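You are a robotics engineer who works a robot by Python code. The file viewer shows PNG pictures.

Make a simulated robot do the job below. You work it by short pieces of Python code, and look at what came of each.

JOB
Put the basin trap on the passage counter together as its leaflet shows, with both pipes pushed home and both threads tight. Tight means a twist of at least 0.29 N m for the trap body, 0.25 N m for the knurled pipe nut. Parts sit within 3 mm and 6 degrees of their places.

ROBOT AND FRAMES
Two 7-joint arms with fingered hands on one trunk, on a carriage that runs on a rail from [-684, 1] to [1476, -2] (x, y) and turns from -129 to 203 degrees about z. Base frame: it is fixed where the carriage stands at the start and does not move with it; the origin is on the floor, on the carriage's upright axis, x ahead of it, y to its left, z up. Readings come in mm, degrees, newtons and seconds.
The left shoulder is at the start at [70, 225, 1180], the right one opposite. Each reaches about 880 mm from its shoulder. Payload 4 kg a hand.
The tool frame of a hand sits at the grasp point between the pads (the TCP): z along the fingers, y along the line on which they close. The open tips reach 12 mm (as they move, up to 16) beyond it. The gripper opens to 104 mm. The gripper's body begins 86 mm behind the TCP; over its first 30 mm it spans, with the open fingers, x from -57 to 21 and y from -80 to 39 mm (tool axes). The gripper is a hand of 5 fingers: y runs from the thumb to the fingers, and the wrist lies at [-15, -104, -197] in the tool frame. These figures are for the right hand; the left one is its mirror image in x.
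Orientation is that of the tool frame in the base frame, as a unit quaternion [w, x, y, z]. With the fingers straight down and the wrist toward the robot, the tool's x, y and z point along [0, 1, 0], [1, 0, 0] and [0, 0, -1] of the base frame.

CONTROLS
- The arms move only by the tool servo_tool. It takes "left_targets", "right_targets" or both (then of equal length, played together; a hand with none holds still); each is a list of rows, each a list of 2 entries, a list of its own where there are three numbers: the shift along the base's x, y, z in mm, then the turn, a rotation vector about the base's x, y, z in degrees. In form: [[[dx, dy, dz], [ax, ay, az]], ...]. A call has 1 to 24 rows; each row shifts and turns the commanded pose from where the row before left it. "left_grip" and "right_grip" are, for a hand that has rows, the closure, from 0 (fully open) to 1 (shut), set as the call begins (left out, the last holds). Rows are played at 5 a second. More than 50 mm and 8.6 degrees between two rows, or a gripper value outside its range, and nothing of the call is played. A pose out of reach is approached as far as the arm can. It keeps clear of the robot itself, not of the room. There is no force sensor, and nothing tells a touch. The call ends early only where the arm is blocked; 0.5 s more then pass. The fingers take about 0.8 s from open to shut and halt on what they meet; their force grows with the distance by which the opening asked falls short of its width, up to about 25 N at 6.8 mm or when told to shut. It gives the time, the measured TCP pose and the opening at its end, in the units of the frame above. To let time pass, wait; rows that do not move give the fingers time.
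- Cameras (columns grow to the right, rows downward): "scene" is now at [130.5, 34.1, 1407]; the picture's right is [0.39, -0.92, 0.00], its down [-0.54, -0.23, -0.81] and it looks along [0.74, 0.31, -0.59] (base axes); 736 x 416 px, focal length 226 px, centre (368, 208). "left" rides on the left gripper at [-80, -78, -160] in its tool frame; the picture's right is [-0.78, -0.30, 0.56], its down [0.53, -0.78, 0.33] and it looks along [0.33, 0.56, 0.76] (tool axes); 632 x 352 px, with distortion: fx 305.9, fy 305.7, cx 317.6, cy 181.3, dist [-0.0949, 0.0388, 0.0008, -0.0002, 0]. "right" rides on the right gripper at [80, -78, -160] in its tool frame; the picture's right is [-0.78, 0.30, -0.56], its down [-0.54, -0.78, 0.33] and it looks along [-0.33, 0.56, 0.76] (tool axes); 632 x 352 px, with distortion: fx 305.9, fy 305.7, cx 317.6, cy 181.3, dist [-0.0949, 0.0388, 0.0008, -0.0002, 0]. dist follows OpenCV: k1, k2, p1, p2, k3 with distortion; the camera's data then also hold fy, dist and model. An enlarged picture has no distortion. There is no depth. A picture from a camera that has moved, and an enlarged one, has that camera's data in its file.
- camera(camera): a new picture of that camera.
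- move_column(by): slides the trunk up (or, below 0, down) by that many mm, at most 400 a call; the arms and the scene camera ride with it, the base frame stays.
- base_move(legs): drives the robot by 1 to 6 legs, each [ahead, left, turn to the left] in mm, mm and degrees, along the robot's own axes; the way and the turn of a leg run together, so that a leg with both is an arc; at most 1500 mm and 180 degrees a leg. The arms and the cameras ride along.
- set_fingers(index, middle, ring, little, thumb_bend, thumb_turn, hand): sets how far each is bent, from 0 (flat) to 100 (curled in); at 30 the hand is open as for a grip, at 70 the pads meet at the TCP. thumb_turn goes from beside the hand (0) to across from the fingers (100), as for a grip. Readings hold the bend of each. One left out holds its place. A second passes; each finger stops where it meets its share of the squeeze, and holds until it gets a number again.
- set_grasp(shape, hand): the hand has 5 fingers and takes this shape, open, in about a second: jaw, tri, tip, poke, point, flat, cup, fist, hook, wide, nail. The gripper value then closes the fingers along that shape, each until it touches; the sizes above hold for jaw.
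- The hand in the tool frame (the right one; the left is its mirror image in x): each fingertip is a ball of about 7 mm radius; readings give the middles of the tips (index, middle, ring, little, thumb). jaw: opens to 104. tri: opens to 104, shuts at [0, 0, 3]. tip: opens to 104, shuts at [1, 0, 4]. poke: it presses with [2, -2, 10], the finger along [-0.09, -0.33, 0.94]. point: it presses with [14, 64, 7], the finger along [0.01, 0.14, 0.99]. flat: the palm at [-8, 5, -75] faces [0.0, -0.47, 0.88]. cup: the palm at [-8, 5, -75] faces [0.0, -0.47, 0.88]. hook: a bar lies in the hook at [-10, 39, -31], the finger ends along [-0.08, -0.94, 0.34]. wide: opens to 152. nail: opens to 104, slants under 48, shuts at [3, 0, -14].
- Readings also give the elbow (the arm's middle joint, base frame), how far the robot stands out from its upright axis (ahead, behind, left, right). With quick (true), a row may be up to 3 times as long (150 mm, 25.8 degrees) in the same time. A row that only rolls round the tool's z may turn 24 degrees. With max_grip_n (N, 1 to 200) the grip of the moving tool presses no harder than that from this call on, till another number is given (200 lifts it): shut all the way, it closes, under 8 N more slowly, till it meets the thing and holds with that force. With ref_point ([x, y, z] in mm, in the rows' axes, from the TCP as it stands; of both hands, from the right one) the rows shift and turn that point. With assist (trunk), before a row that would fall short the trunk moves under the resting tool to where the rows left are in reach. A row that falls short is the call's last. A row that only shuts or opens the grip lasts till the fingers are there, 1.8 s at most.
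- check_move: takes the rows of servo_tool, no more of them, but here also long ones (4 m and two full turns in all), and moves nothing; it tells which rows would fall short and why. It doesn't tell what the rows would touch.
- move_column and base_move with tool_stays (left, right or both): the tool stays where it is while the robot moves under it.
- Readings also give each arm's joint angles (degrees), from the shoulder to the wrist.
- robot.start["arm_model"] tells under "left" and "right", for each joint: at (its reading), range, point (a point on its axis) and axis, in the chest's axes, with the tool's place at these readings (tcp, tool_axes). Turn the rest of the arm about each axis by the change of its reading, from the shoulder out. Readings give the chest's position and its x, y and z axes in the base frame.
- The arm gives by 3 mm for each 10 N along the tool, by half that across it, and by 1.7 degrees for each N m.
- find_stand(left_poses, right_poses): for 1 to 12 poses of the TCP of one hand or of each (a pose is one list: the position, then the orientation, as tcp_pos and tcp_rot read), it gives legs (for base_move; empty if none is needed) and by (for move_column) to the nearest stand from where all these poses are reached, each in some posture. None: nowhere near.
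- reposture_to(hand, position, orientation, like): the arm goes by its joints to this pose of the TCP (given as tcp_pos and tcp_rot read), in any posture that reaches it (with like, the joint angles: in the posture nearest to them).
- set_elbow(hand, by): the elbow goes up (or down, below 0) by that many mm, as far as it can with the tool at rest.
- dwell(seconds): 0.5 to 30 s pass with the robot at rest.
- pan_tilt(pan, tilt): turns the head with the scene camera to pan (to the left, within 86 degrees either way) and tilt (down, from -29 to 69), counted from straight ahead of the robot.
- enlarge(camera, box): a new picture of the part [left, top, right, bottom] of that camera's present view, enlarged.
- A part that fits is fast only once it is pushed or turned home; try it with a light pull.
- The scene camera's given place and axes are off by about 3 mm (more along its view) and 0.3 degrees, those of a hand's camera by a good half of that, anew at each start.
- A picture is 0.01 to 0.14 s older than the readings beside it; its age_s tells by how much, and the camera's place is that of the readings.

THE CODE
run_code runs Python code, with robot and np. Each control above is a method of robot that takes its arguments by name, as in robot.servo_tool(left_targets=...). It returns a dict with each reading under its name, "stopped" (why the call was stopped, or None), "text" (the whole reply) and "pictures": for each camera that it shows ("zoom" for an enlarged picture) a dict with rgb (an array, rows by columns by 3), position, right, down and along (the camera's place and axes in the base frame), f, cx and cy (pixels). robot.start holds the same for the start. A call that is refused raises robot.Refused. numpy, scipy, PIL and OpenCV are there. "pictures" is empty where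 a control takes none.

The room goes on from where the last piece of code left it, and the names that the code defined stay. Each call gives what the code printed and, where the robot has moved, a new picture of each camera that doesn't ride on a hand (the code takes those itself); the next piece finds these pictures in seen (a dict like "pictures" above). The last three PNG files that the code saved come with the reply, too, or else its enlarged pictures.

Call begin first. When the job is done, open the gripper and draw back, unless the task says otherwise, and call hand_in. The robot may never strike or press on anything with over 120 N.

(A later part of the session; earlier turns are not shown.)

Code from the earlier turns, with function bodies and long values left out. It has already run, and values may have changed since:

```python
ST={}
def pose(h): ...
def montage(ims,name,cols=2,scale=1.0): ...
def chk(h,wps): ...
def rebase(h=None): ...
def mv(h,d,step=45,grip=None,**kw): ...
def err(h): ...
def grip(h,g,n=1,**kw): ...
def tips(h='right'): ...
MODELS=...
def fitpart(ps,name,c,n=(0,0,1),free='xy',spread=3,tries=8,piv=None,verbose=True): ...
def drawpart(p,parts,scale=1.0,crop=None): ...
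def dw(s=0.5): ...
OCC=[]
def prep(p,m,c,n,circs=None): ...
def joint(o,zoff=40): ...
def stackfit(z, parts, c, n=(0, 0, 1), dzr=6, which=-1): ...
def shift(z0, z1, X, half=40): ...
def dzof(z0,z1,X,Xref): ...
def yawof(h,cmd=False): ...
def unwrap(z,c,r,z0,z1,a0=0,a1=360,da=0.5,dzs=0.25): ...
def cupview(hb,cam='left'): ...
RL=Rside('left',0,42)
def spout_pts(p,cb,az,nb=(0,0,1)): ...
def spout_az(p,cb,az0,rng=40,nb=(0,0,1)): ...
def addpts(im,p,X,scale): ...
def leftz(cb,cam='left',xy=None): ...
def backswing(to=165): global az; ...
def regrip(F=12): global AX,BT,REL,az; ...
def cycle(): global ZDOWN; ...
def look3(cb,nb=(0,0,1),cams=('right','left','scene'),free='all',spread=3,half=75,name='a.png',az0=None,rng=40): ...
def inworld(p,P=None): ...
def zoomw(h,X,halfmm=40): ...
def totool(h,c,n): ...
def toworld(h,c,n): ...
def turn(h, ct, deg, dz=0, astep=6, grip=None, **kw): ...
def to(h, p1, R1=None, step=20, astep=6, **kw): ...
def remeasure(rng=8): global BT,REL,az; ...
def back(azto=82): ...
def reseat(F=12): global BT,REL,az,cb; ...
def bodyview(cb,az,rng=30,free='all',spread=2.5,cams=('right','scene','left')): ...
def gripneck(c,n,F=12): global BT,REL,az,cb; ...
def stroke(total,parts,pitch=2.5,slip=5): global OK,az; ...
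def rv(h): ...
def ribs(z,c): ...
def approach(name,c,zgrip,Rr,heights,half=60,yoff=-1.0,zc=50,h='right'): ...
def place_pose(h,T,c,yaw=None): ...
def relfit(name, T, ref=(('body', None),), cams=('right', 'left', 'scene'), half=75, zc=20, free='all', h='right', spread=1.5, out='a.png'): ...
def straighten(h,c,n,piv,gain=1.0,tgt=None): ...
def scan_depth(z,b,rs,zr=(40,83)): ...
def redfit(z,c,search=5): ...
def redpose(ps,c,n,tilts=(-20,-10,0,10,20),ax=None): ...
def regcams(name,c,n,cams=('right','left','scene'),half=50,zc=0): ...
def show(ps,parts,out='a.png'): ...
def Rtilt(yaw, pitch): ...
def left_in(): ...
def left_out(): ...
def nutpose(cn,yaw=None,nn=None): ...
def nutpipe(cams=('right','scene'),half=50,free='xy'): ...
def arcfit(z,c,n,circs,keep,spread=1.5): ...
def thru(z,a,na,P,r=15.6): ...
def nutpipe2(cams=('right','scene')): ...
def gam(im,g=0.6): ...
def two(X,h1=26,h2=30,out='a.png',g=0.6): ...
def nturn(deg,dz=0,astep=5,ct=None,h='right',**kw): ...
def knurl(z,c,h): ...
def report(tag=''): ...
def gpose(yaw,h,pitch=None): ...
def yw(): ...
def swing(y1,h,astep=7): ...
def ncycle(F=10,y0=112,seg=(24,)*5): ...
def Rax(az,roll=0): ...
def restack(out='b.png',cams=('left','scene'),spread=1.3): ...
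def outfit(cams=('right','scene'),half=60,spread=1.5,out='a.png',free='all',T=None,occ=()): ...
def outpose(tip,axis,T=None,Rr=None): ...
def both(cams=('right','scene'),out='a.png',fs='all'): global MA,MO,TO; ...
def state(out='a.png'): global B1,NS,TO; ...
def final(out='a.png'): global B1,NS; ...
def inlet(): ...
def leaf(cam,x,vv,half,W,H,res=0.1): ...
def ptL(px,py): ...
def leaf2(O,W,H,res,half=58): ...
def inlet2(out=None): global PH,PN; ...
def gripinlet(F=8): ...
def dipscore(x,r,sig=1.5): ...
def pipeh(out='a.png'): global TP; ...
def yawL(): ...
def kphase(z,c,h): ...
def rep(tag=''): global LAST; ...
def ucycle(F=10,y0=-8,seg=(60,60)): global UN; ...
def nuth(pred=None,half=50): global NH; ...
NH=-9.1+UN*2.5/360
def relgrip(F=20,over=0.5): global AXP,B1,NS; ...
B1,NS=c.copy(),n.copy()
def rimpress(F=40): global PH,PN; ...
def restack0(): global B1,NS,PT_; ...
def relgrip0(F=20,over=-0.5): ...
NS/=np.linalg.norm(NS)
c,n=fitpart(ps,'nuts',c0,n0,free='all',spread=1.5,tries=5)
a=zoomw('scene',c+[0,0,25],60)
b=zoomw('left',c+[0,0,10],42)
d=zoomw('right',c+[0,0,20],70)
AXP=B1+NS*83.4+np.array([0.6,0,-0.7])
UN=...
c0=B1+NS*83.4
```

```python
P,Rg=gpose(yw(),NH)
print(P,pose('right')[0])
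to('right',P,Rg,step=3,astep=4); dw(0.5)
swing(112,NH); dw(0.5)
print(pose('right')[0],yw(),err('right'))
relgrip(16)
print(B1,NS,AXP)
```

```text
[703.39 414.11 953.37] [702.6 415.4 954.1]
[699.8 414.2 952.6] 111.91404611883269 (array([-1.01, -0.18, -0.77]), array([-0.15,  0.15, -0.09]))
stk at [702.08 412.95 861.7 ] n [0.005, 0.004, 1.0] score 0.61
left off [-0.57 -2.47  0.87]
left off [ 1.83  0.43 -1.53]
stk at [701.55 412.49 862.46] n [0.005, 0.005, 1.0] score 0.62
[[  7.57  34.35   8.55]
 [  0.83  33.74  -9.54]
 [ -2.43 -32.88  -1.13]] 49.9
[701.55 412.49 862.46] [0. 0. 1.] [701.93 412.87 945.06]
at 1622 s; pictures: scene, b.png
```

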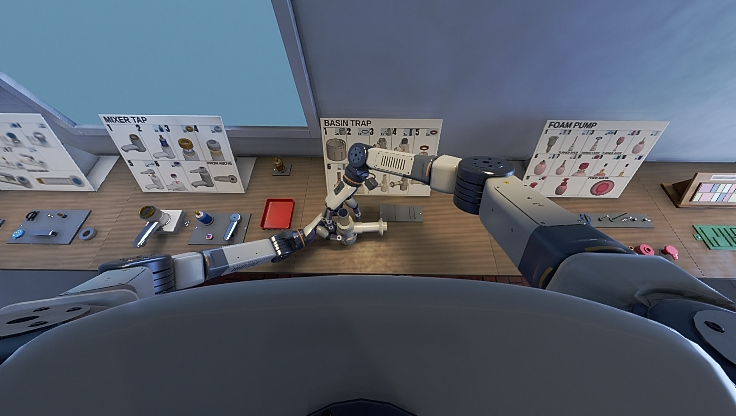

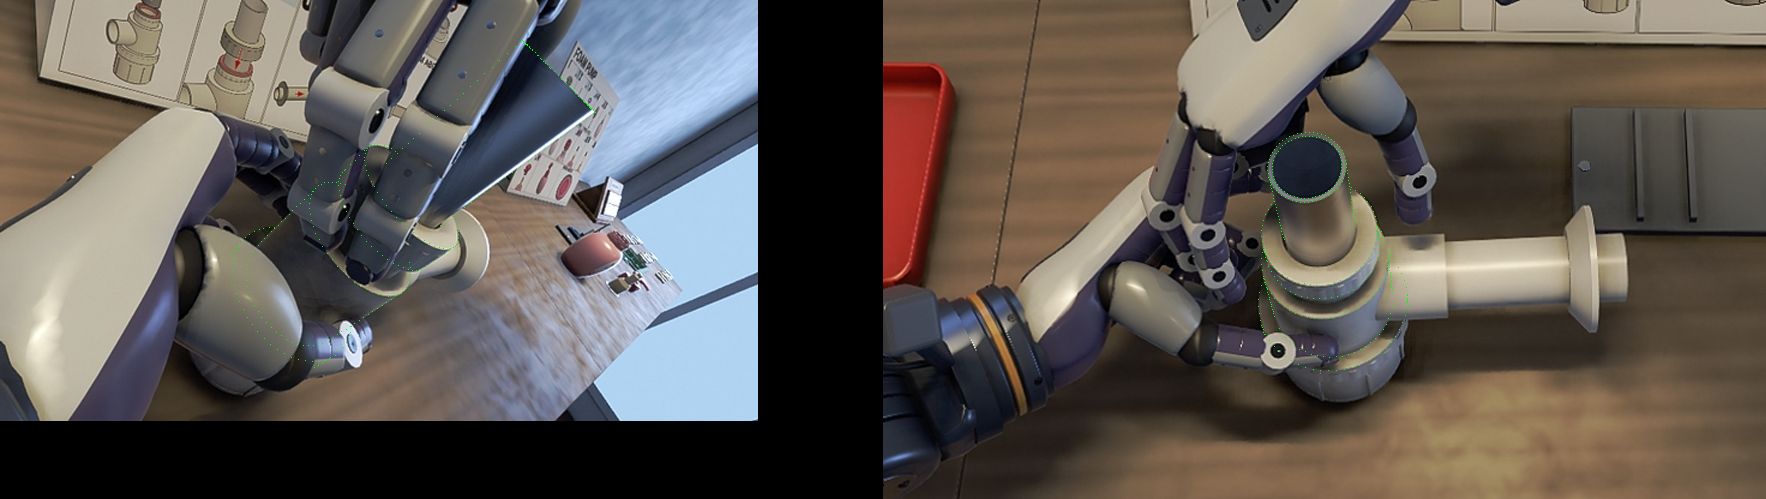

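```python
if '_nturn0' not in globals(): _nturn0=nturn
def nturn(deg,dz=0,**kw):
    global UN
    r=_nturn0(deg,dz,**kw); UN+=deg; return r
TOT=96
print('UN',UN,'NH',NH)
for k in range(2):
    ok=ncycle(10); print('ok',ok,'UN',UN)
    if not ok: break
c0=B1+NS*83.4
montage([zoomw('scene',c0+[0,0,0],90),zoomw('left',c0+[0,0,5],50)],'a.png',2,1.25)
```

```text
90, 179, 159],
        [191, 180, 160],
        ...,
        [ 16,  14,  18],
        [ 15,  13,  18],
        [ 16,  15,  20]],

       [[192, 181, 161],
        [191, 180, 160],
        [190, 180, 160],
        ...,
        [ 18,  15,  20],
        [ 16,  13,  18],
        [ 16,  14,  19]],

       [[195, 184, 165],
        [192, 181, 162],
        [191, 180, 160],
        ...,
        [ 18,  15,  20],
        [ 17,  14,  19],
        [ 17,  14,  20]],

       ...,

       [[ 65,  64,  89],
        [ 64,  63,  89],
        [ 65,  63,  89],
        ...,
        [180, 186, 206],
        [181, 187, 208],
        [185, 192, 212]],

       [[ 64,  63,  88],
        [ 63,  62,  88],
        [ 64,  63,  89],
        ...,
        [180, 187, 207],
        [178, 185, 206],
        [182, 188, 210]],

       [[ 64,  63,  88],
        [ 64,  62,  88],
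        [ 63,  61,  88],
        ...,
        [177, 185, 206],
        [177, 186, 208],
        [180, 187, 209]]], shape=(421, 758, 3), dtype=uint8)]) UN 674
grip centre off [-0.17  0.42 -0.75]
closed yaw 111.7 h -4.2 s 0.49 body [701.2 411.8] ph 9.3 rel 17.6 q 0.36 err [0. 0. 0.] rvR 0.00 yawL 0.25 w 43.8 49.2
 yaw 87.8 h -5.1 s 0.49 body [701.  411.7] ph 9.7 rel 1.8 q 0.46 err [-0.5 -1.  -2.5] rvR 0.13 yawL 0.25 w 44.0 49.2
 yaw 64.1 h -5.1 s 0.56 body [700.9 411.1] ph 5.1 rel 1.0 q 0.69 err [-0.3  0.1 -2. ] rvR 0.45 yawL 0.23 w 43.9 49.3
 yaw 40.0 h -5.3 s 0.62 body [700.6 411.4] ph 1.8 rel 1.8 q 0.70 err [-0.7  0.3 -1.7] rvR 0.31 yawL 0.25 w 43.5 49.3
 yaw 16.1 h -5.4 s 0.65 body [700.8 411.5] ph 19.0 rel 2.9 q 0.69 err [-0.1 -0.7 -0. ] rvR 0.42 yawL 0.25 w 42.7 49.3
 yaw -7.9 h -5.6 s 0.60 body [700.3 411.7] ph 14.2 rel 2.1 q 0.60 err [ 0.  -0.4 -0.3] rvR 0.40 yawL 0.25 w 42.7 49.3
ok (True, [array([[[178, 168, 148],
        [176, 166, 147],
        [176, 166, 147],
        ...,
        [167, 184, 208],
        [162, 183, 214],
        [157, 181, 214]],

       [[179, 168, 148],
        [177, 167, 148],
        [178, 167, 149],
        ...,
        [163, 177, 199],
        [164, 184, 212],
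        [160, 184, 215]],

       [[180, 169, 151],
        [180, 169, 150],
        [180, 169, 151],
        ...,
        [156, 168, 186],
        [164, 180, 205],
        [164, 185, 214]],

       ...,

       [[ 64,  64,  89],
        [ 62,  62,  87],
        [ 61,  61,  86],
        ...,
        [156, 157, 171],
        [161, 164, 179],
        [165, 170, 187]],

       [[ 63,  63,  88],
        [ 62,  61,  87],
        [ 61,  60,  86],
        ...,
        [147, 150, 164],
        [154, 158, 172],
        [163, 168, 184]],

       [[ 63,  61,  88],
        [ 62,  60,  87],
        [ 60,  58,  85],
        ...,
        [141, 144, 159],
        [144, 148, 163],
        [158, 162, 179]]], shape=(421, 758, 3), dtype=uint8), array([[[176, 166, 147],
        [173, 164, 144],
        [174, 165, 145],
        ...,
        [154, 165, 183],
        [152, 168, 190],
        [154, 174, 201]],

       [[177, 167, 149],
        [173, 164, 145],
        [173, 165, 145],
        ...,
        [154, 164, 180],
        [154, 167, 187],
        [159, 177, 200]],

       [[178, 169, 151],
        [176, 167, 148],
        [176, 166, 147],
        ...,
        [156, 163, 177],
        [156, 167, 183],
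        [162, 175, 194]],

       ...,

       [[ 63,  62,  87],
        [ 62,  61,  86],
        [ 61,  60,  85],
        ...,
        [148, 147, 158],
        [151, 152, 164],
        [162, 163, 178]],

       [[ 61,  60,  85],
        [ 62,  60,  86],
        [ 62,  60,  86],
        ...,
        [143, 143, 155],
        [143, 142, 154],
        [154, 153, 166]],

       [[ 63,  62,  86],
        [ 61,  60,  85],
        [ 61,  60,  85],
        ...,
        [142, 141, 157],
        [140, 138, 152],
        [144, 143, 156]]], shape=(421, 758, 3), dtype=uint8), array([[[182, 171, 152],
        [180, 169, 150],
        [181, 170, 151],
        ...,
        [ 80,  80,  80],
        [ 82,  82,  81],
        [ 83,  84,  82]],

       [[182, 170, 151],
        [181, 170, 151],
        [182, 171, 152],
        ...,
        [ 79,  80,  78],
        [ 83,  83,  81],
        [ 84,  83,  81]],

       [[184, 172, 153],
        [183, 172, 153],
        [183, 172, 154],
        ...,
        [ 80,  80,  79],
        [ 82,  82,  80],
        [ 84,  83,  80]],

       ...,

       [[ 65,  65,  90],
        [ 63,  63,  88],
        [ 64,  62,  88],
        ...,
        [160, 160, 173],
        [164, 167, 182],
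        [167, 171, 187]],

       [[ 66,  66,  91],
        [ 65,  65,  90],
        [ 64,  63,  88],
        ...,
        [154, 154, 168],
        [158, 160, 176],
        [166, 169, 186]],

       [[ 65,  64,  89],
        [ 65,  64,  89],
        [ 64,  62,  88],
        ...,
        [148, 150, 166],
        [148, 150, 168],
        [160, 163, 182]]], shape=(421, 758, 3), dtype=uint8), array([[[172, 163, 145],
        [171, 161, 144],
        [169, 160, 142],
        ...,
        [ 47,  52,  60],
        [ 47,  52,  61],
        [ 47,  54,  62]],

       [[173, 164, 146],
        [171, 163, 144],
        [170, 161, 143],
        ...,
        [ 46,  52,  60],
        [ 48,  53,  62],
        [ 48,  53,  63]],

       [[174, 165, 147],
        [173, 164, 146],
        [172, 163, 145],
        ...,
        [ 47,  52,  61],
        [ 47,  52,  61],
        [ 47,  52,  62]],

       ...,

       [[ 60,  60,  84],
        [ 58,  58,  82],
        [ 58,  58,  82],
        ...,
        [141, 140, 151],
        [147, 148, 160],
        [157, 158, 173]],

       [[ 59,  59,  82],
        [ 58,  58,  82],
        [ 58,  57,  82],
        ...,
        [137, 138, 149],
        [138, 138, 151],
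        [152, 153, 166]],

       [[ 58,  57,  81],
        [ 59,  58,  82],
        [ 59,  58,  82],
        ...,
        [134, 135, 149],
        [130, 130, 144],
        [141, 141, 154]]], shape=(421, 758, 3), dtype=uint8), array([[[170, 161, 142],
        [170, 161, 142],
        [170, 160, 141],
        ...,
        [ 11,  10,  23],
        [ 12,  11,  22],
        [ 12,   9,  21]],

       [[172, 162, 144],
        [171, 161, 143],
        [170, 160, 142],
        ...,
        [ 12,  11,  24],
        [ 11,  11,  23],
        [ 11,  10,  22]],

       [[174, 165, 147],
        [173, 162, 144],
        [172, 161, 143],
        ...,
        [ 13,  13,  25],
        [ 11,  12,  24],
        [ 11,  12,  24]],

       ...,

       [[ 56,  55,  77],
        [ 57,  55,  78],
        [ 56,  55,  78],
        ...,
        [144, 146, 156],
        [154, 155, 168],
        [161, 163, 179]],

       [[ 54,  54,  76],
        [ 56,  56,  78],
        [ 55,  55,  78],
        ...,
        [137, 138, 150],
        [143, 144, 158],
        [156, 158, 173]],

       [[ 55,  55,  78],
        [ 55,  55,  77],
        [ 55,  54,  77],
        ...,
        [134, 135, 149],
        [134, 135, 150],
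        [146, 147, 162]]], shape=(421, 758, 3), dtype=uint8), array([[[163, 154, 137],
        [161, 153, 135],
        [161, 152, 134],
        ...,
        [  9,   8,  14],
        [ 10,   9,  14],
        [  8,   7,  13]],

       [[163, 155, 138],
        [163, 154, 137],
        [162, 153, 136],
        ...,
        [ 10,   9,  15],
        [  9,   8,  14],
        [  9,   8,  14]],

       [[164, 156, 139],
        [164, 156, 138],
        [164, 154, 137],
        ...,
        [  9,   8,  15],
        [  9,   8,  15],
        [ 10,   9,  16]],

       ...,

       [[ 55,  54,  76],
        [ 54,  53,  75],
        [ 53,  52,  75],
        ...,
        [146, 147, 161],
        [152, 155, 170],
        [155, 159, 175]],

       [[ 54,  52,  75],
        [ 54,  53,  75],
        [ 54,  53,  75],
        ...,
        [137, 138, 152],
        [148, 150, 165],
        [155, 159, 175]],

       [[ 54,  52,  75],
        [ 53,  51,  74],
        [ 51,  51,  73],
        ...,
        [129, 132, 147],
        [135, 138, 153],
        [149, 154, 169]]], shape=(421, 758, 3), dtype=uint8)]) UN 554
at 1656 s; pictures: scene, a.png
```

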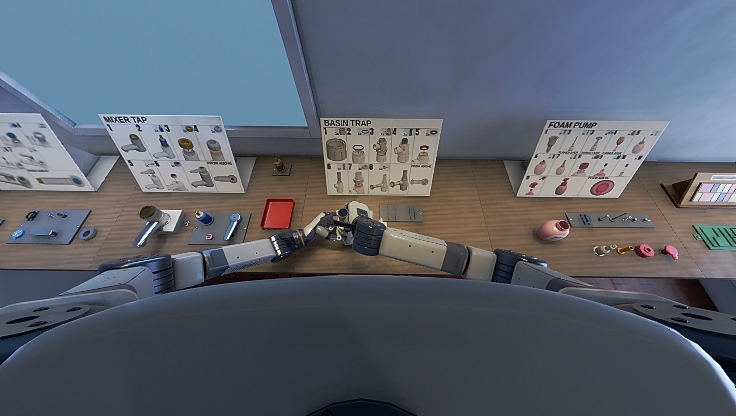

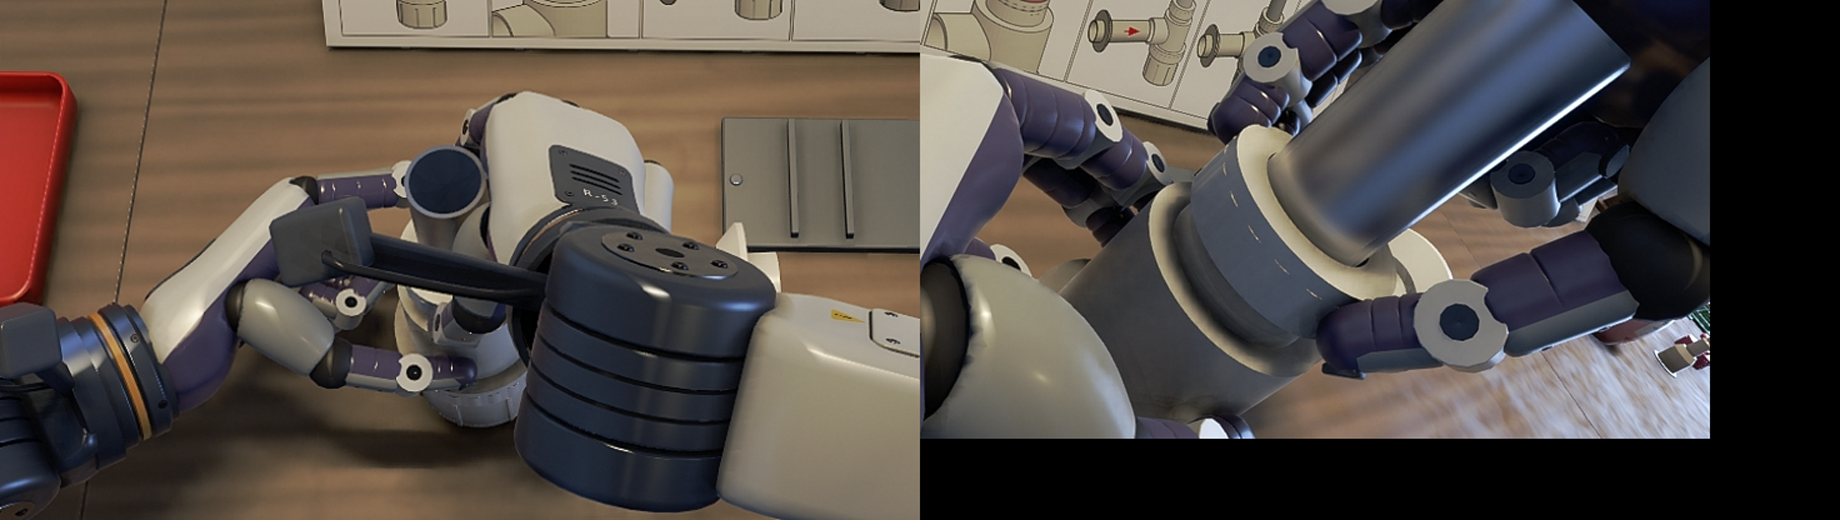

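```python
for k in range(3):
    ok,ims=ncycle(10); print('ok',ok,'UN',UN)
    if not ok: break
c0=B1+NS*83.4
montage([zoomw('scene',c0+[0,0,0],90),zoomw('left',c0+[0,0,5],50)],'a.png',2,1.25)
```

```text
grip centre off [ 0.31 -0.38  0.08]
closed yaw 111.7 h -5.3 s 0.49 body [700.5 411.8] ph 11.1 rel 19.4 q 0.23 err [0. 0. 0.] rvR 0.00 yawL 0.32 w 43.3 49.3
 yaw 88.0 h -5.8 s 0.50 body [701.6 411.8] ph 12.9 rel 5.0 q 0.35 err [-0.6  0.7 -0.4] rvR 0.28 yawL 0.07 w 42.7 49.3
 yaw 63.8 h -6.1 s 0.57 body [701.3 411.4] ph 7.9 rel 4.2 q 0.62 err [-1.1  1.1 -0.5] rvR 0.06 yawL 0.23 w 42.7 49.3
 yaw 39.9 h -6.0 s 0.61 body [701.2 411.1] ph 3.1 rel 3.2 q 0.67 err [-1.1  0.4  0.5] rvR 0.23 yawL 0.25 w 43.4 49.3
 yaw 16.1 h -6.0 s 0.64 body [701.5 411.2] ph 0.2 rel 4.2 q 0.69 err [-1.9 -0.1  1.4] rvR 0.39 yawL 0.25 w 43.0 49.3
 yaw -8.3 h -6.3 s 0.60 body [701.2 411. ] ph 16.5 rel 4.8 q 0.63 err [-1.3  1.4  1.7] rvR 0.06 yawL 0.09 w 43.0 48.9
ok True UN 434
grip centre off [-0.37  0.3  -0.07]
closed yaw 111.9 h -6.0 s 0.51 body [702.  411.3] ph 11.6 rel 19.7 q 0.09 err [0. 0. 0.] rvR 0.00 yawL 0.25 w 43.1 48.7
 yaw 88.2 h -6.6 s 0.50 body [702.4 411.1] ph 13.0 rel 4.8 q 0.37 err [0.2 0.1 0.5] rvR 0.27 yawL 0.16 w 42.7 48.7
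 yaw 64.3 h -6.6 s 0.57 body [701.9 410.3] ph 9.1 rel 4.8 q 0.62 err [-0.7 -0.9  0.4] rvR 0.35 yawL 0.09 w 42.5 48.3
 yaw 40.1 h -6.6 s 0.59 body [701.6 409.9] ph 5.8 rel 5.7 q 0.69 err [ 1.5 -0.6  1.2] rvR 0.20 yawL 0.14 w 42.6 48.2
 yaw 16.0 h -7.1 s 0.63 body [699.9 409.5] ph 1.0 rel 5.1 q 0.69 err [-0.9  0.  -0.2] rvR 0.02 yawL 0.14 w 42.6 48.5
 yaw -8.1 h -7.1 s 0.61 body [700.2 410. ] ph 16.5 rel 4.6 q 0.66 err [ 0.7 -0.2  0.7] rvR -0.06 yawL 0.23 w 42.4 48.8
ok True UN 314
grip centre off [-0.76 -0.54  2.24]
closed yaw 111.9 h -7.2 s 0.46 body [701.6 410.9] ph 14.6 rel 2.7 q 0.16 err [0. 0. 0.] rvR 0.00 yawL 0.18 w 43.1 49.0
 yaw 88.0 h -7.5 s 0.51 body [701.8 410.7] ph 14.5 rel 6.5 q 0.47 err [-0.   0.7 -0.7] rvR 0.07 yawL 0.18 w 42.6 49.0
 yaw 64.0 h -7.5 s 0.56 body [701.5 410.4] ph 9.2 rel 5.1 q 0.59 err [ 0.2 -0.3 -0.9] rvR 0.14 yawL -0.00 w 42.6 48.8
 yaw 40.2 h -7.7 s 0.61 body [700.7 410.5] ph 6.0 rel 5.7 q 0.67 err [-0.1  0.2 -1. ] rvR 0.32 yawL 0.18 w 42.6 49.0
 yaw 16.3 h -7.9 s 0.64 body [700.7 410.8] ph 1.3 rel 5.0 q 0.65 err [ 0.7  1.7 -0.6] rvR 0.43 yawL 0.18 w 42.7 49.0
 yaw -7.7 h -8.2 s 0.61 body [700.7 410.3] ph 18.0 rel 5.7 q 0.70 err [ 1.8  1.  -0.4] rvR 0.41 yawL 0.16 w 42.7 49.2
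ok True UN 194
at 1716 s; pictures: scene, a.png
```

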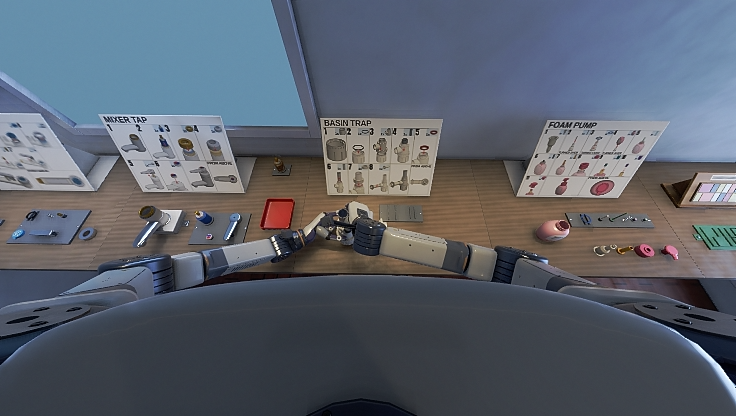

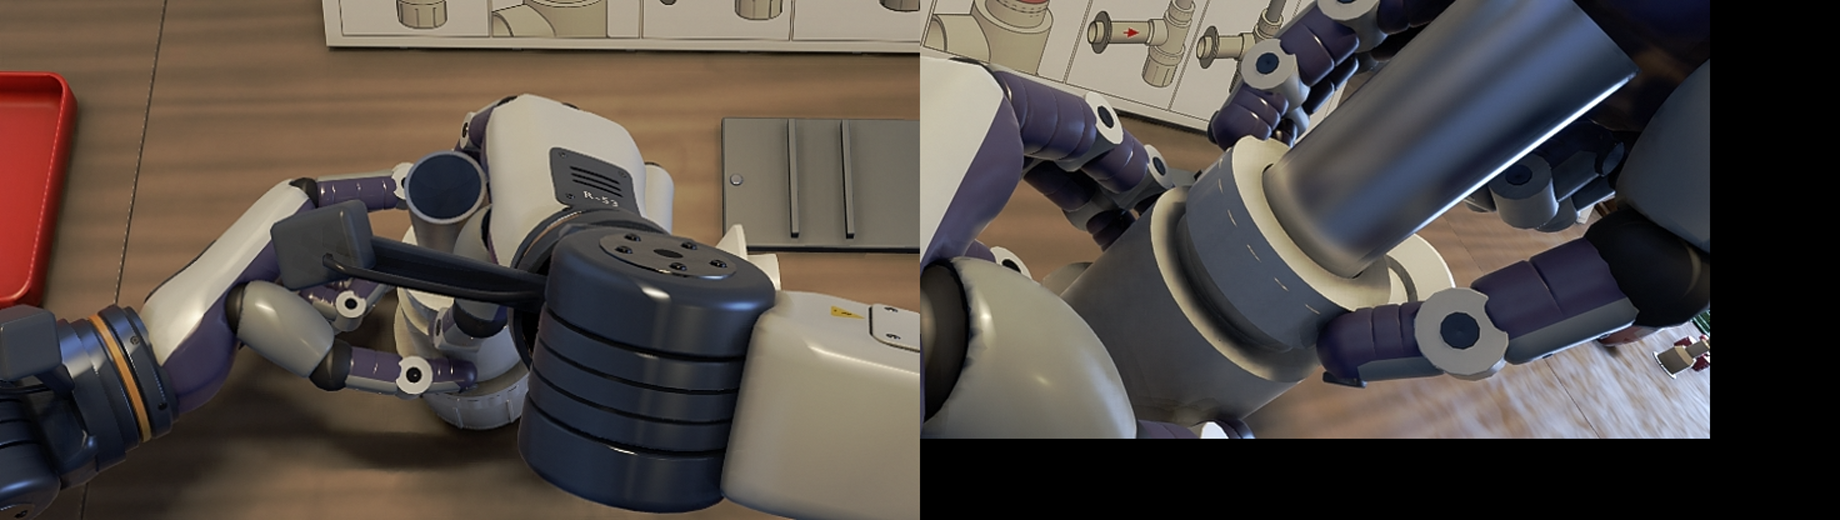

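```python
grip('right',1.0,1,max_grip_n=4)
grip('right',0.3,3); dw(0.5)
swing(75,NH); dw(0.5)
grip('left',1.0,2,max_grip_n=4); grip('left',0.42,2); grip('left',0.1,2); dw(0.5)
rebase('left')
mv('left',[-25,2,0],step=6); mv('left',[-40,2,0],step=12); dw(0.5)
print(pose('left')[0],ST['left_grip_width'])
print({k:MODELS['stk'][k] for k in MODELS['stk']} if isinstance(MODELS['stk'],dict) else MODELS['stk'])
```

```text
[633.5 418.8 903.6] 94.4
{'circ': [[65.6, 29], [16, 28.9], [16.4, 36], [95.9, 25.6], [80.4, 25.6], [159.1, 16], [159.1, 14.2]], 'sol': <function <lambda> at 0x7f68761c3920>}
at 1729 s; pictures: scene
```

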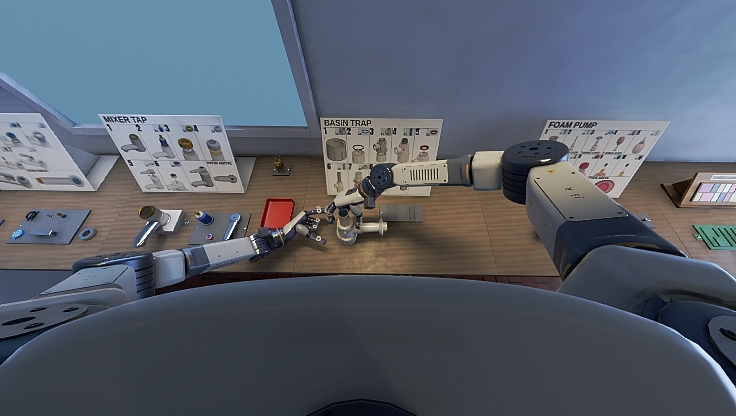

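```python
f=MODELS['stk']['sol']; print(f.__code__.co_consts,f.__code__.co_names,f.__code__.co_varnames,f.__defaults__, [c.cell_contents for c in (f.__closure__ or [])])
for k in MODELS:
    m=MODELS[k]
    print(k, m.get('circ') if isinstance(m,dict) else m)
```

```text
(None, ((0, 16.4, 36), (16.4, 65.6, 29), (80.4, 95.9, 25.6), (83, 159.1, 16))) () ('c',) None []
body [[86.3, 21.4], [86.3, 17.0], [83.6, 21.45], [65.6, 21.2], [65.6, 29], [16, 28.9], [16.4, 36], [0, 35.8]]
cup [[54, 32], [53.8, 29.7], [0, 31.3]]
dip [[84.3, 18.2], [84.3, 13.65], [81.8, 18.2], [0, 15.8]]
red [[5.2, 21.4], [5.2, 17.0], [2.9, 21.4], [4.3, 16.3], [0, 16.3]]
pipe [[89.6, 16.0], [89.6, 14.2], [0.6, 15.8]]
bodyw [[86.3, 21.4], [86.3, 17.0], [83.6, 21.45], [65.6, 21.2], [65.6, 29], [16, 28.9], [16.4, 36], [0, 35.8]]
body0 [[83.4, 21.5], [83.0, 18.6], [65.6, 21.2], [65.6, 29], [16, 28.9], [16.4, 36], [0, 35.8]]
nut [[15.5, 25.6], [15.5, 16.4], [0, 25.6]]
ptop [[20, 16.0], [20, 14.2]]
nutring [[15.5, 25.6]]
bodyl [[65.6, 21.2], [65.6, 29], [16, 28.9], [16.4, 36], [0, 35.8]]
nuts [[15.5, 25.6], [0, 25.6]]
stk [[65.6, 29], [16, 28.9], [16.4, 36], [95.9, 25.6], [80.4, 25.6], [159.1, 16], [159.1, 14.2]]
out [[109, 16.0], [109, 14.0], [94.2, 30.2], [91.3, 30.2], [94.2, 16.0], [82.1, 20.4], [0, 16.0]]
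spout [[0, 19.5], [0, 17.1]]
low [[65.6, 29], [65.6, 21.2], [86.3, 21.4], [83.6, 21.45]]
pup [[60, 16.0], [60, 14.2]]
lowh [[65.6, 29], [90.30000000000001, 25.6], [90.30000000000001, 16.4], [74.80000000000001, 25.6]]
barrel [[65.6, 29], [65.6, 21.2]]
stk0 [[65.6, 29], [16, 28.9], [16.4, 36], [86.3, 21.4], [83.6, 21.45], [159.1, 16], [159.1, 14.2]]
at 1729 s; pictures: none, as the robot has not moved
```

```python
def setstk(h):
    f=MODELS['stk']['sol']
    z0=83.4+h; z1=z0+15.5
    code=f.__code__.replace(co_consts=(None,((0,16.4,36),(16.4,65.6,29),(z0,z1,25.6),(83,159.1,16))))
    import types
    MODELS['stk']={'circ':[[65.6,29],[16,28.9],[16.4,36],[z1,25.6],[z0,25.6],[159.1,16],[159.1,14.2]],'sol':types.FunctionType(code,f.__globals__)}
setstk(-8.0)
restack('b.png',('left','scene'))
print(B1,NS)
STK=np.array([B1[0]-NS[0]*20,B1[1]-NS[1]*20,820.]); print(STK)
print(chk('left',[(np.array([STK[0]-61,STK[1]+1.5,880]),RL),(np.array([STK[0]-21,STK[1]+1.5,852]),RL),(np.array([STK[0]-1,STK[1]+1.5,845]),RL)]))
```

```text
stk at [701.59 411.61 862.64] n [0.007, 0.003, 1.0] score 0.71
[701.55 412.49 862.46] [0. 0. 1.]
[701.46 412.39 820.  ]
every row is in reach
left fingertips at the last pose, as now bent (base frame): [[711.0, 468.0, 848.0], [699.0, 468.0, 836.0], [644.0, 407.0, 863.0], [631.0, 406.0, 859.0], [704.0, 359.0, 843.0]]
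None
at 1729 s; pictures: scene, b.png
```

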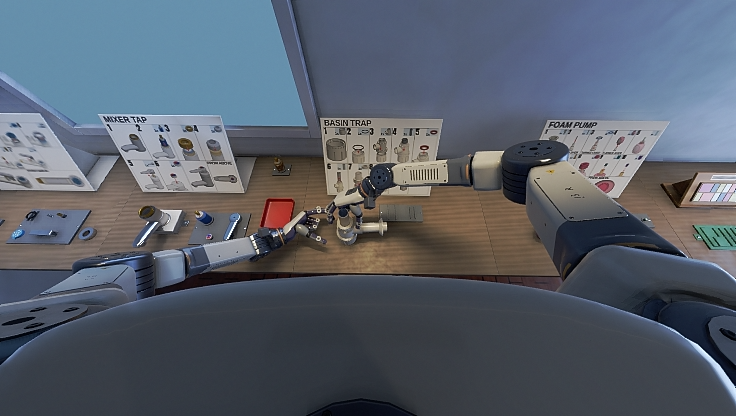

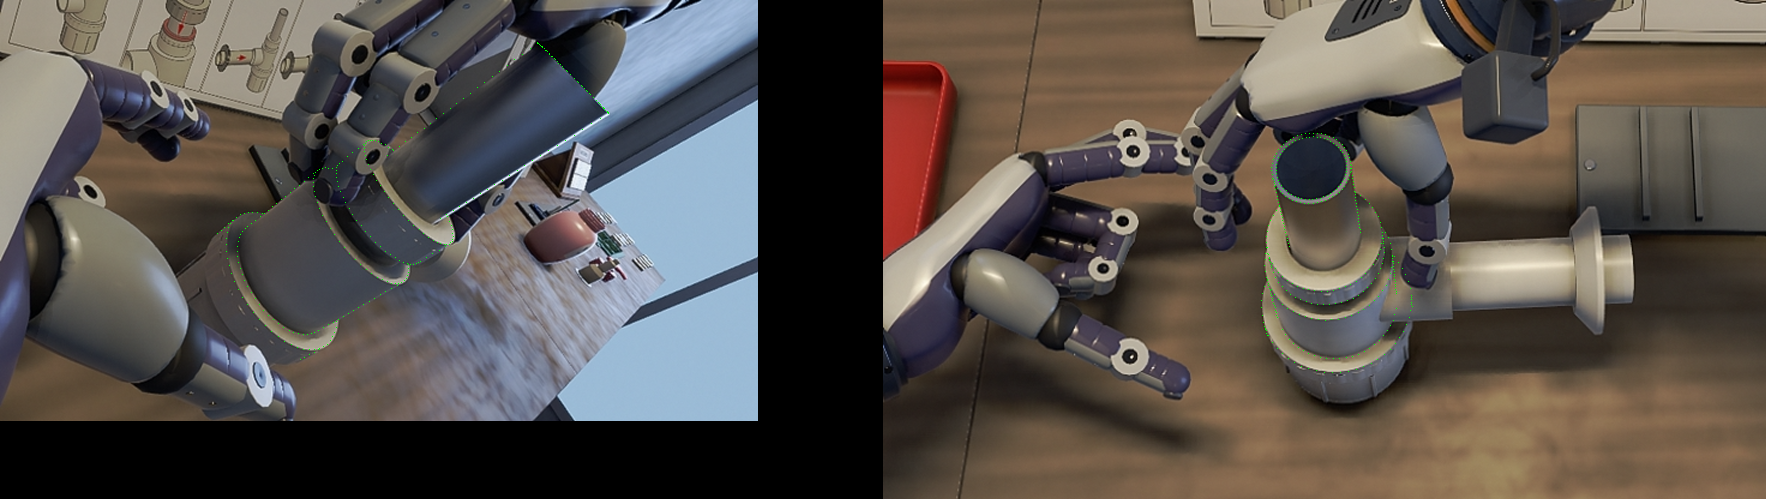

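```python
B1=np.array([701.6,412.0,862.5]); NS=np.array([0.005,0.003,1.0]); NS/=np.linalg.norm(NS)
STK=np.array([701.5,411.9,820.])
left_in()
print(pose('left')[0],err('left'),ST['left_grip_width'])
r=restack('b.png',('left','scene'))
print(r)
p,Rl=pose('left'); print('grip centre',p+Rl.apply([0,-1.3,3.7]))
```

```text
[700.8 414.  844.6] (array([ 0.8,  0.6, -0.4]), array([-0.35,  0.1 ,  0.22])) 94.4
stk at [701.53 412.04 861.55] n [0.006, 0.002, 1.0] score 0.70
(array([701.53, 412.04, 861.55]), array([0.01, 0.  , 1.  ]))
grip centre [703.55 412.7  842.13]
at 1734 s; pictures: scene, b.png
```

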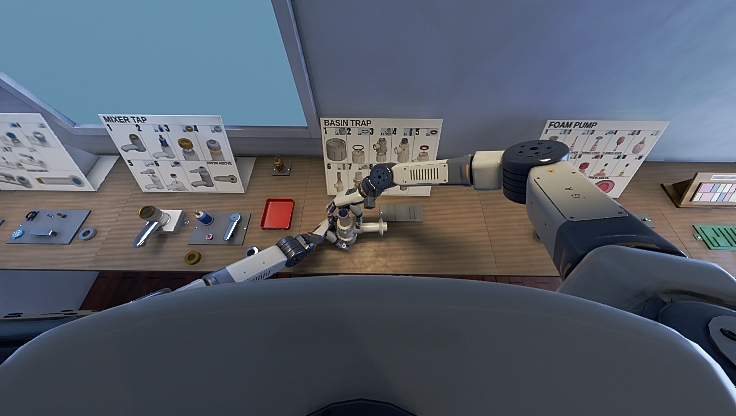

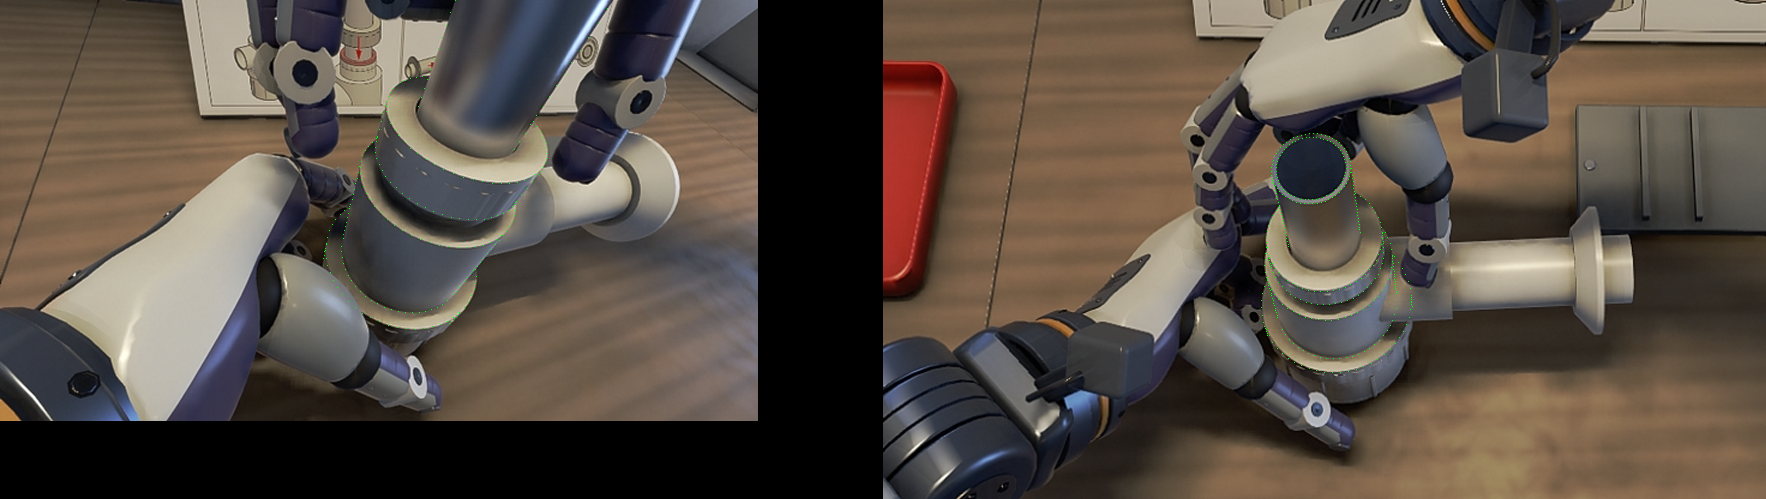

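```python
grip('left',0.3,2,max_grip_n=4)
grip('left',1.0,3,max_grip_n=4); dw(0.5)
print(ST['left_grip_width'],tips('left')[[0,1,4]])
grip('left',1.0,2,max_grip_n=12); grip('left',1.0,2,max_grip_n=22); dw(0.5)
print(ST['left_grip_width'],tips('left')[[0,1,4]],pose('left')[0],err('left'))
r=restack('b.png',('left','scene'))
# helpers for the cup hold
cs=list(kphase.__code__.co_consts); cs[cs.index(165)]=185; cs[cs.index(255)]=280
kphase.__code__=kphase.__code__.replace(co_consts=tuple(cs))
RL0=pose('left')[1]
def yawL(): return float(np.degrees((pose('left')[1]*RL0.inv()).as_rotvec())[2])
print(yawL())
```

```text
61.3 [[ -8.6  35.8   4.5]
 [  9.   34.6   3.8]
 [ -0.3 -40.6   3.5]]
55.3 [[ -8.   33.5   3.8]
 [  9.1  33.2   4.2]
 [  0.1 -39.1   2.5]] [700.9 414.2 844.7] (array([ 0.9,  0.8, -0.3]), array([-0.2 ,  0.1 ,  0.16]))
stk at [701.13 410.66 861.62] n [0.007, 0.009, 1.0] score 0.70
0.0
at 1740 s; pictures: scene, b.png
```

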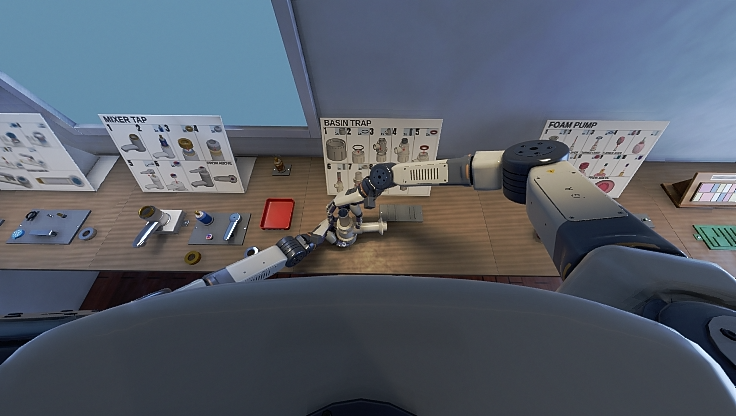

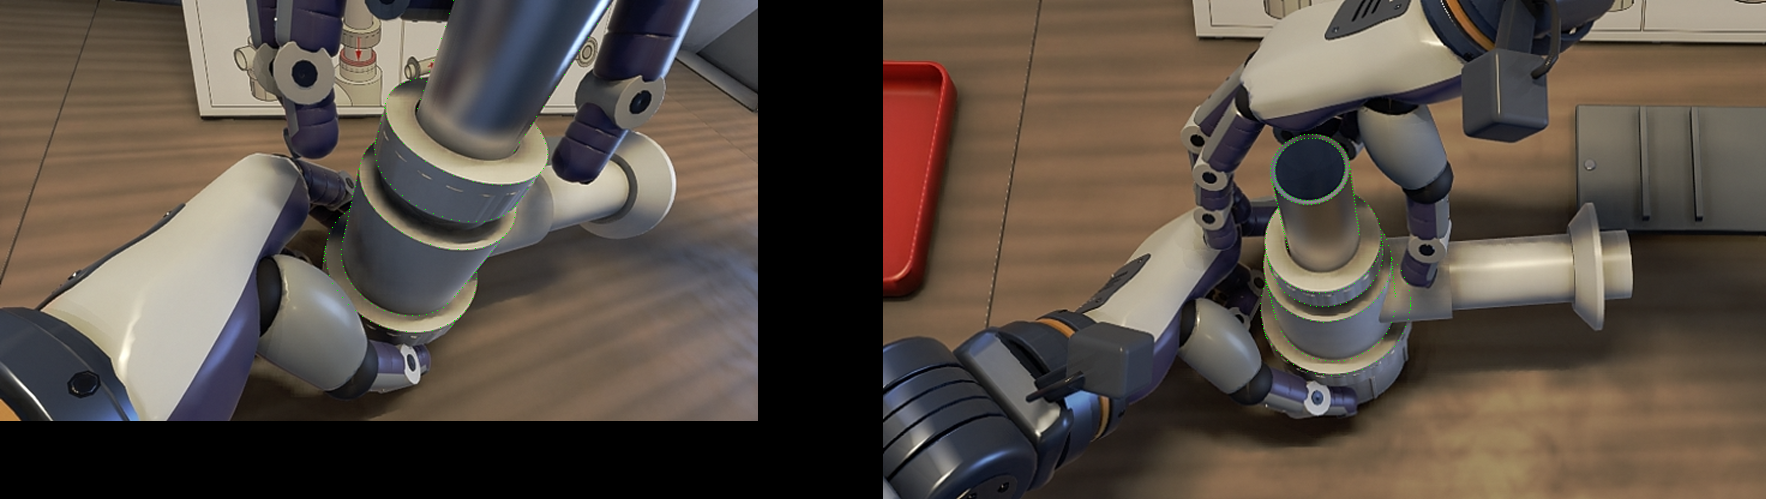

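```python
B1=np.array([701.2,411.0,862.0]); NS=np.array([0.006,0.006,1.0]); NS/=np.linalg.norm(NS)
AXP=B1+NS*83.4+np.array([0.3,0.5,-0.3])
AZO=6.0
def outaz(cam='left',show=None):
    global AZO
    a=np.radians(AZO); m=np.array([np.cos(a),np.sin(a),0]); c0=B1+NS*41.3+m*29.6
    z=zoomw(cam,c0+m*75,60)
    OCC.clear()
    c,n=fitpart([z],'out',c0,m,free='xy',spread=2.0,tries=4,verbose=False)
    fl=c+n*93-(B1+NS*41.3)
    az=np.degrees(np.arctan2(fl[1],fl[0]))
    print('outlet az %.1f, flange from axis %.1f'%(az,np.hypot(fl[0],fl[1])))
    if show: montage([drawpart(z,[('out',c,n)],1.3)],show,1)
    return az
outaz('scene'); AZO=outaz('left','b.png')
ok,ims=ncycle(10); print('ok',ok,'UN',UN)
outaz()
montage([ims[0],ims[-1]],'a.png',2)
```

```text
outlet az 3.9, flange from axis 122.7
outlet az 4.9, flange from axis 122.6
grip centre off [-0.63  1.09  1.25]
closed yaw 112.0 h -8.0 s 0.53 body [700.7 410.3] ph 17.6 rel 5.6 q 0.47 err [0. 0. 0.] rvR 0.00 yawL -0.05 w 43.4 53.5
 yaw 88.1 h -8.1 s 0.58 body [700.1 409.7] ph 16.0 rel 7.9 q 0.66 err [-0.9 -1.5  0.2] rvR 0.08 yawL -0.15 w 43.2 53.5
 yaw 64.1 h -8.4 s 0.68 body [700.1 409.6] ph 11.4 rel 7.3 q 0.65 err [ 0.4 -0.7 -1.5] rvR 0.04 yawL 0.01 w 43.3 53.5
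 yaw 40.2 h -8.5 s 0.66 body [699.7 410.5] ph 7.9 rel 7.6 q 0.71 err [-0.   0.5  0.9] rvR 0.20 yawL 0.06 w 43.1 53.4
!! None ['right hand out of reach, approached as far as the arm can: row 3 (row 3: joint 3, 5 at its end (1 is at the shoulder); short by 1.0 mm and 5.0 degrees)']
 yaw 30.6 h -8.2 s 0.64 body [700.4 410.9] ph 18.0 rel 7.4 q 0.73 err [0.  0.1 0. ] rvR 0.00 yawL -0.09 w 43.1 53.4
!! None ['right hand out of reach, approached as far as the arm can: row 4 (row 4: joint 3, 5 at its end (1 is at the shoulder); short by 2.0 mm and 3.0 degrees)']
 yaw 22.5 h -7.7 s 0.65 body [702.8 411.8] ph 9.2 rel 6.7 q 0.69 err [-0.1  0.1 -0.1] rvR 0.00 yawL -0.05 w 44.1 53.2
ok True UN 74
outlet az 5.0, flange from axis 122.6
at 1755 s; pictures: scene, b.png, a.png
```

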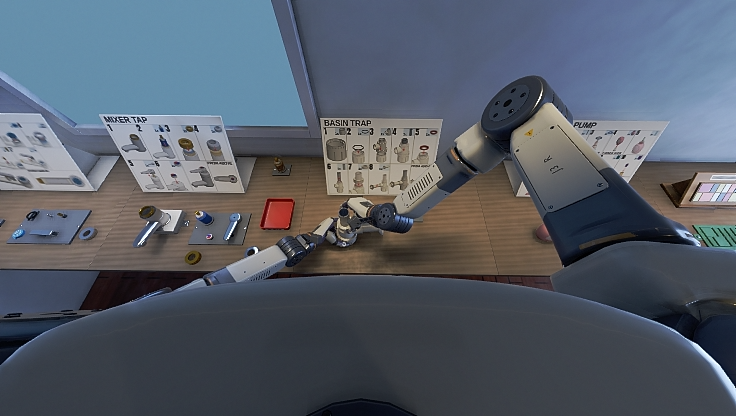

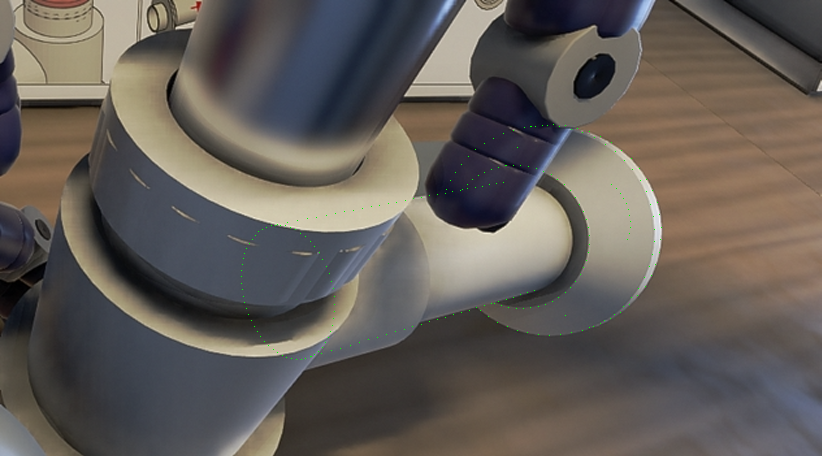

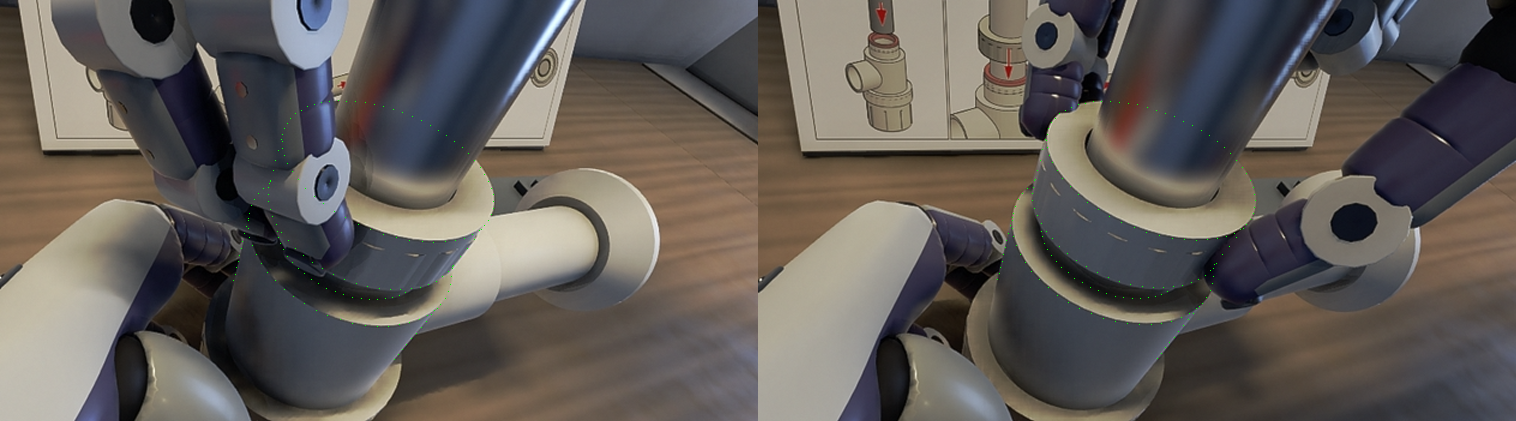

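```python
UN+=30
grip('right',1.0,1,max_grip_n=4)
grip('right',0.3,3); dw(0.5)
print([k for k in ST.keys()])
for k in ST:
    if 'elbow' in k or 'joint' in k or 'chest' in k: print(k,ST[k])
am=robot.start['arm_model']['right']
print(am if not isinstance(am,dict) else {k:(v if k!='joints' else [j['range'] for j in v]) for k,v in am.items()})
```

```text
['stopped', 'text', 't', 'left_tcp_pos', 'left_tcp_rot', 'left_grip_width', 'left_shape', 'left_bend', 'left_fingertips', 'left_joint angles', 'left_elbow', 'right_tcp_pos', 'right_tcp_rot', 'right_grip_width', 'right_shape', 'right_bend', 'right_fingertips', 'right_joint angles', 'right_elbow', 'trunk travel left (down, up)', 'robot x, y, heading', 'stands out', 'chest position', 'chest axes', 'head pan, tilt', "right joints allow a turn about the tool's z of", 'stopped in row 10 (right hand)', 'right hand out of reach, approached as far as the arm can', "left joints allow a turn about the tool's z of", 'left hand out of reach, approached as far as the arm can']
left_joint angles [8.5, 35.1, -58.8, 81.1, 28.9, -0.6, 62.6]
left_elbow [366.8, 114.0, 1151.8]
right_joint angles [81.9, 6.7, -146.2, 99.7, 164.1, 39.5, -16.6]
right_elbow [1024.2, 406.5, 1369.8]
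chest position [776.4, -0.5, 1434.7]
chest axes [[-0.0137, 0.9999, -0.0001], [-0.9999, -0.0137, 0.0], [0.0, 0.0001, 1.0]]
right joints allow a turn about the tool's z of [0.0, -30.0]
left joints allow a turn about the tool's z of [100.0, -90.0]
{'at': [102.17, 7.84, -75.9, 72.56, -116.49, 91.89, -118.82], 'range': [[-66.0, 170.0], [-23.0, 147.0], [-147.0, 147.0], [2.0, 144.0], [-164.0, 164.0], [-115.0, 115.0], [-172.0, 172.0]], 'point': [[70.0, -155.0, 0.0], [70.0, -225.0, 0.0], [168.7, -238.9, 21.3], [400.8, -252.2, 76.3], [456.1, -170.8, 111.1], [535.5, 19.7, 180.0], [568.5, 19.8, 136.0]], 'axis': [[0.0, -1.0, 0.0], [0.2108, 0.0, -0.9775], [0.9684, -0.1364, 0.2088], [-0.2369, -0.2413, 0.9411], [0.3646, 0.8758, 0.3164], [-0.7003, 0.4818, -0.5267], [0.6014, 0.0006, -0.799]], 'slides': [False, False, False, False, False, False, False], 'tcp': [639.8, 34.8, -17.3], 'tool_axes': [[-0.0006, 1.0, 0.0003], [1.0, 0.0006, -0.0006], [-0.0006, 0.0003, -1.0]]}
at 1758 s; pictures: scene
```

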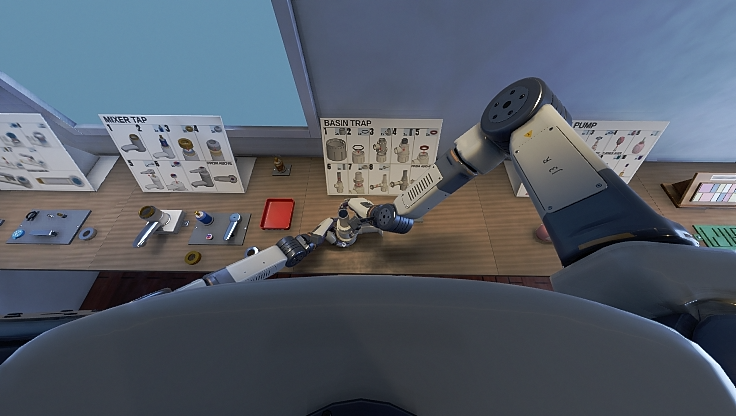

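```python
swing(112,-8.3); dw(0.5)
print(yw(),pose('right')[0],ST['right_joint angles'],ST['right_elbow'])
z=robot.enlarge(camera='scene',box=[150,190,330,292])['pictures']['zoom']
montage([z,zoomw('scene',B1+[0,0,20],110)],'a.png',2,1.1)
import glob,os
print(len(glob.glob('*.png')), sorted(glob.glob('*.png'))[:30])
```

```text
112.10428205224876 [699.  413.2 949.6] [66.4, 1.5, -111.9, 53.1, 133.1, -61.5, -71.6] [984.1, 381.4, 1291.9]
3 ['a.png', 'b.png', 'c.png']
at 1762 s; pictures: scene, a.png
```

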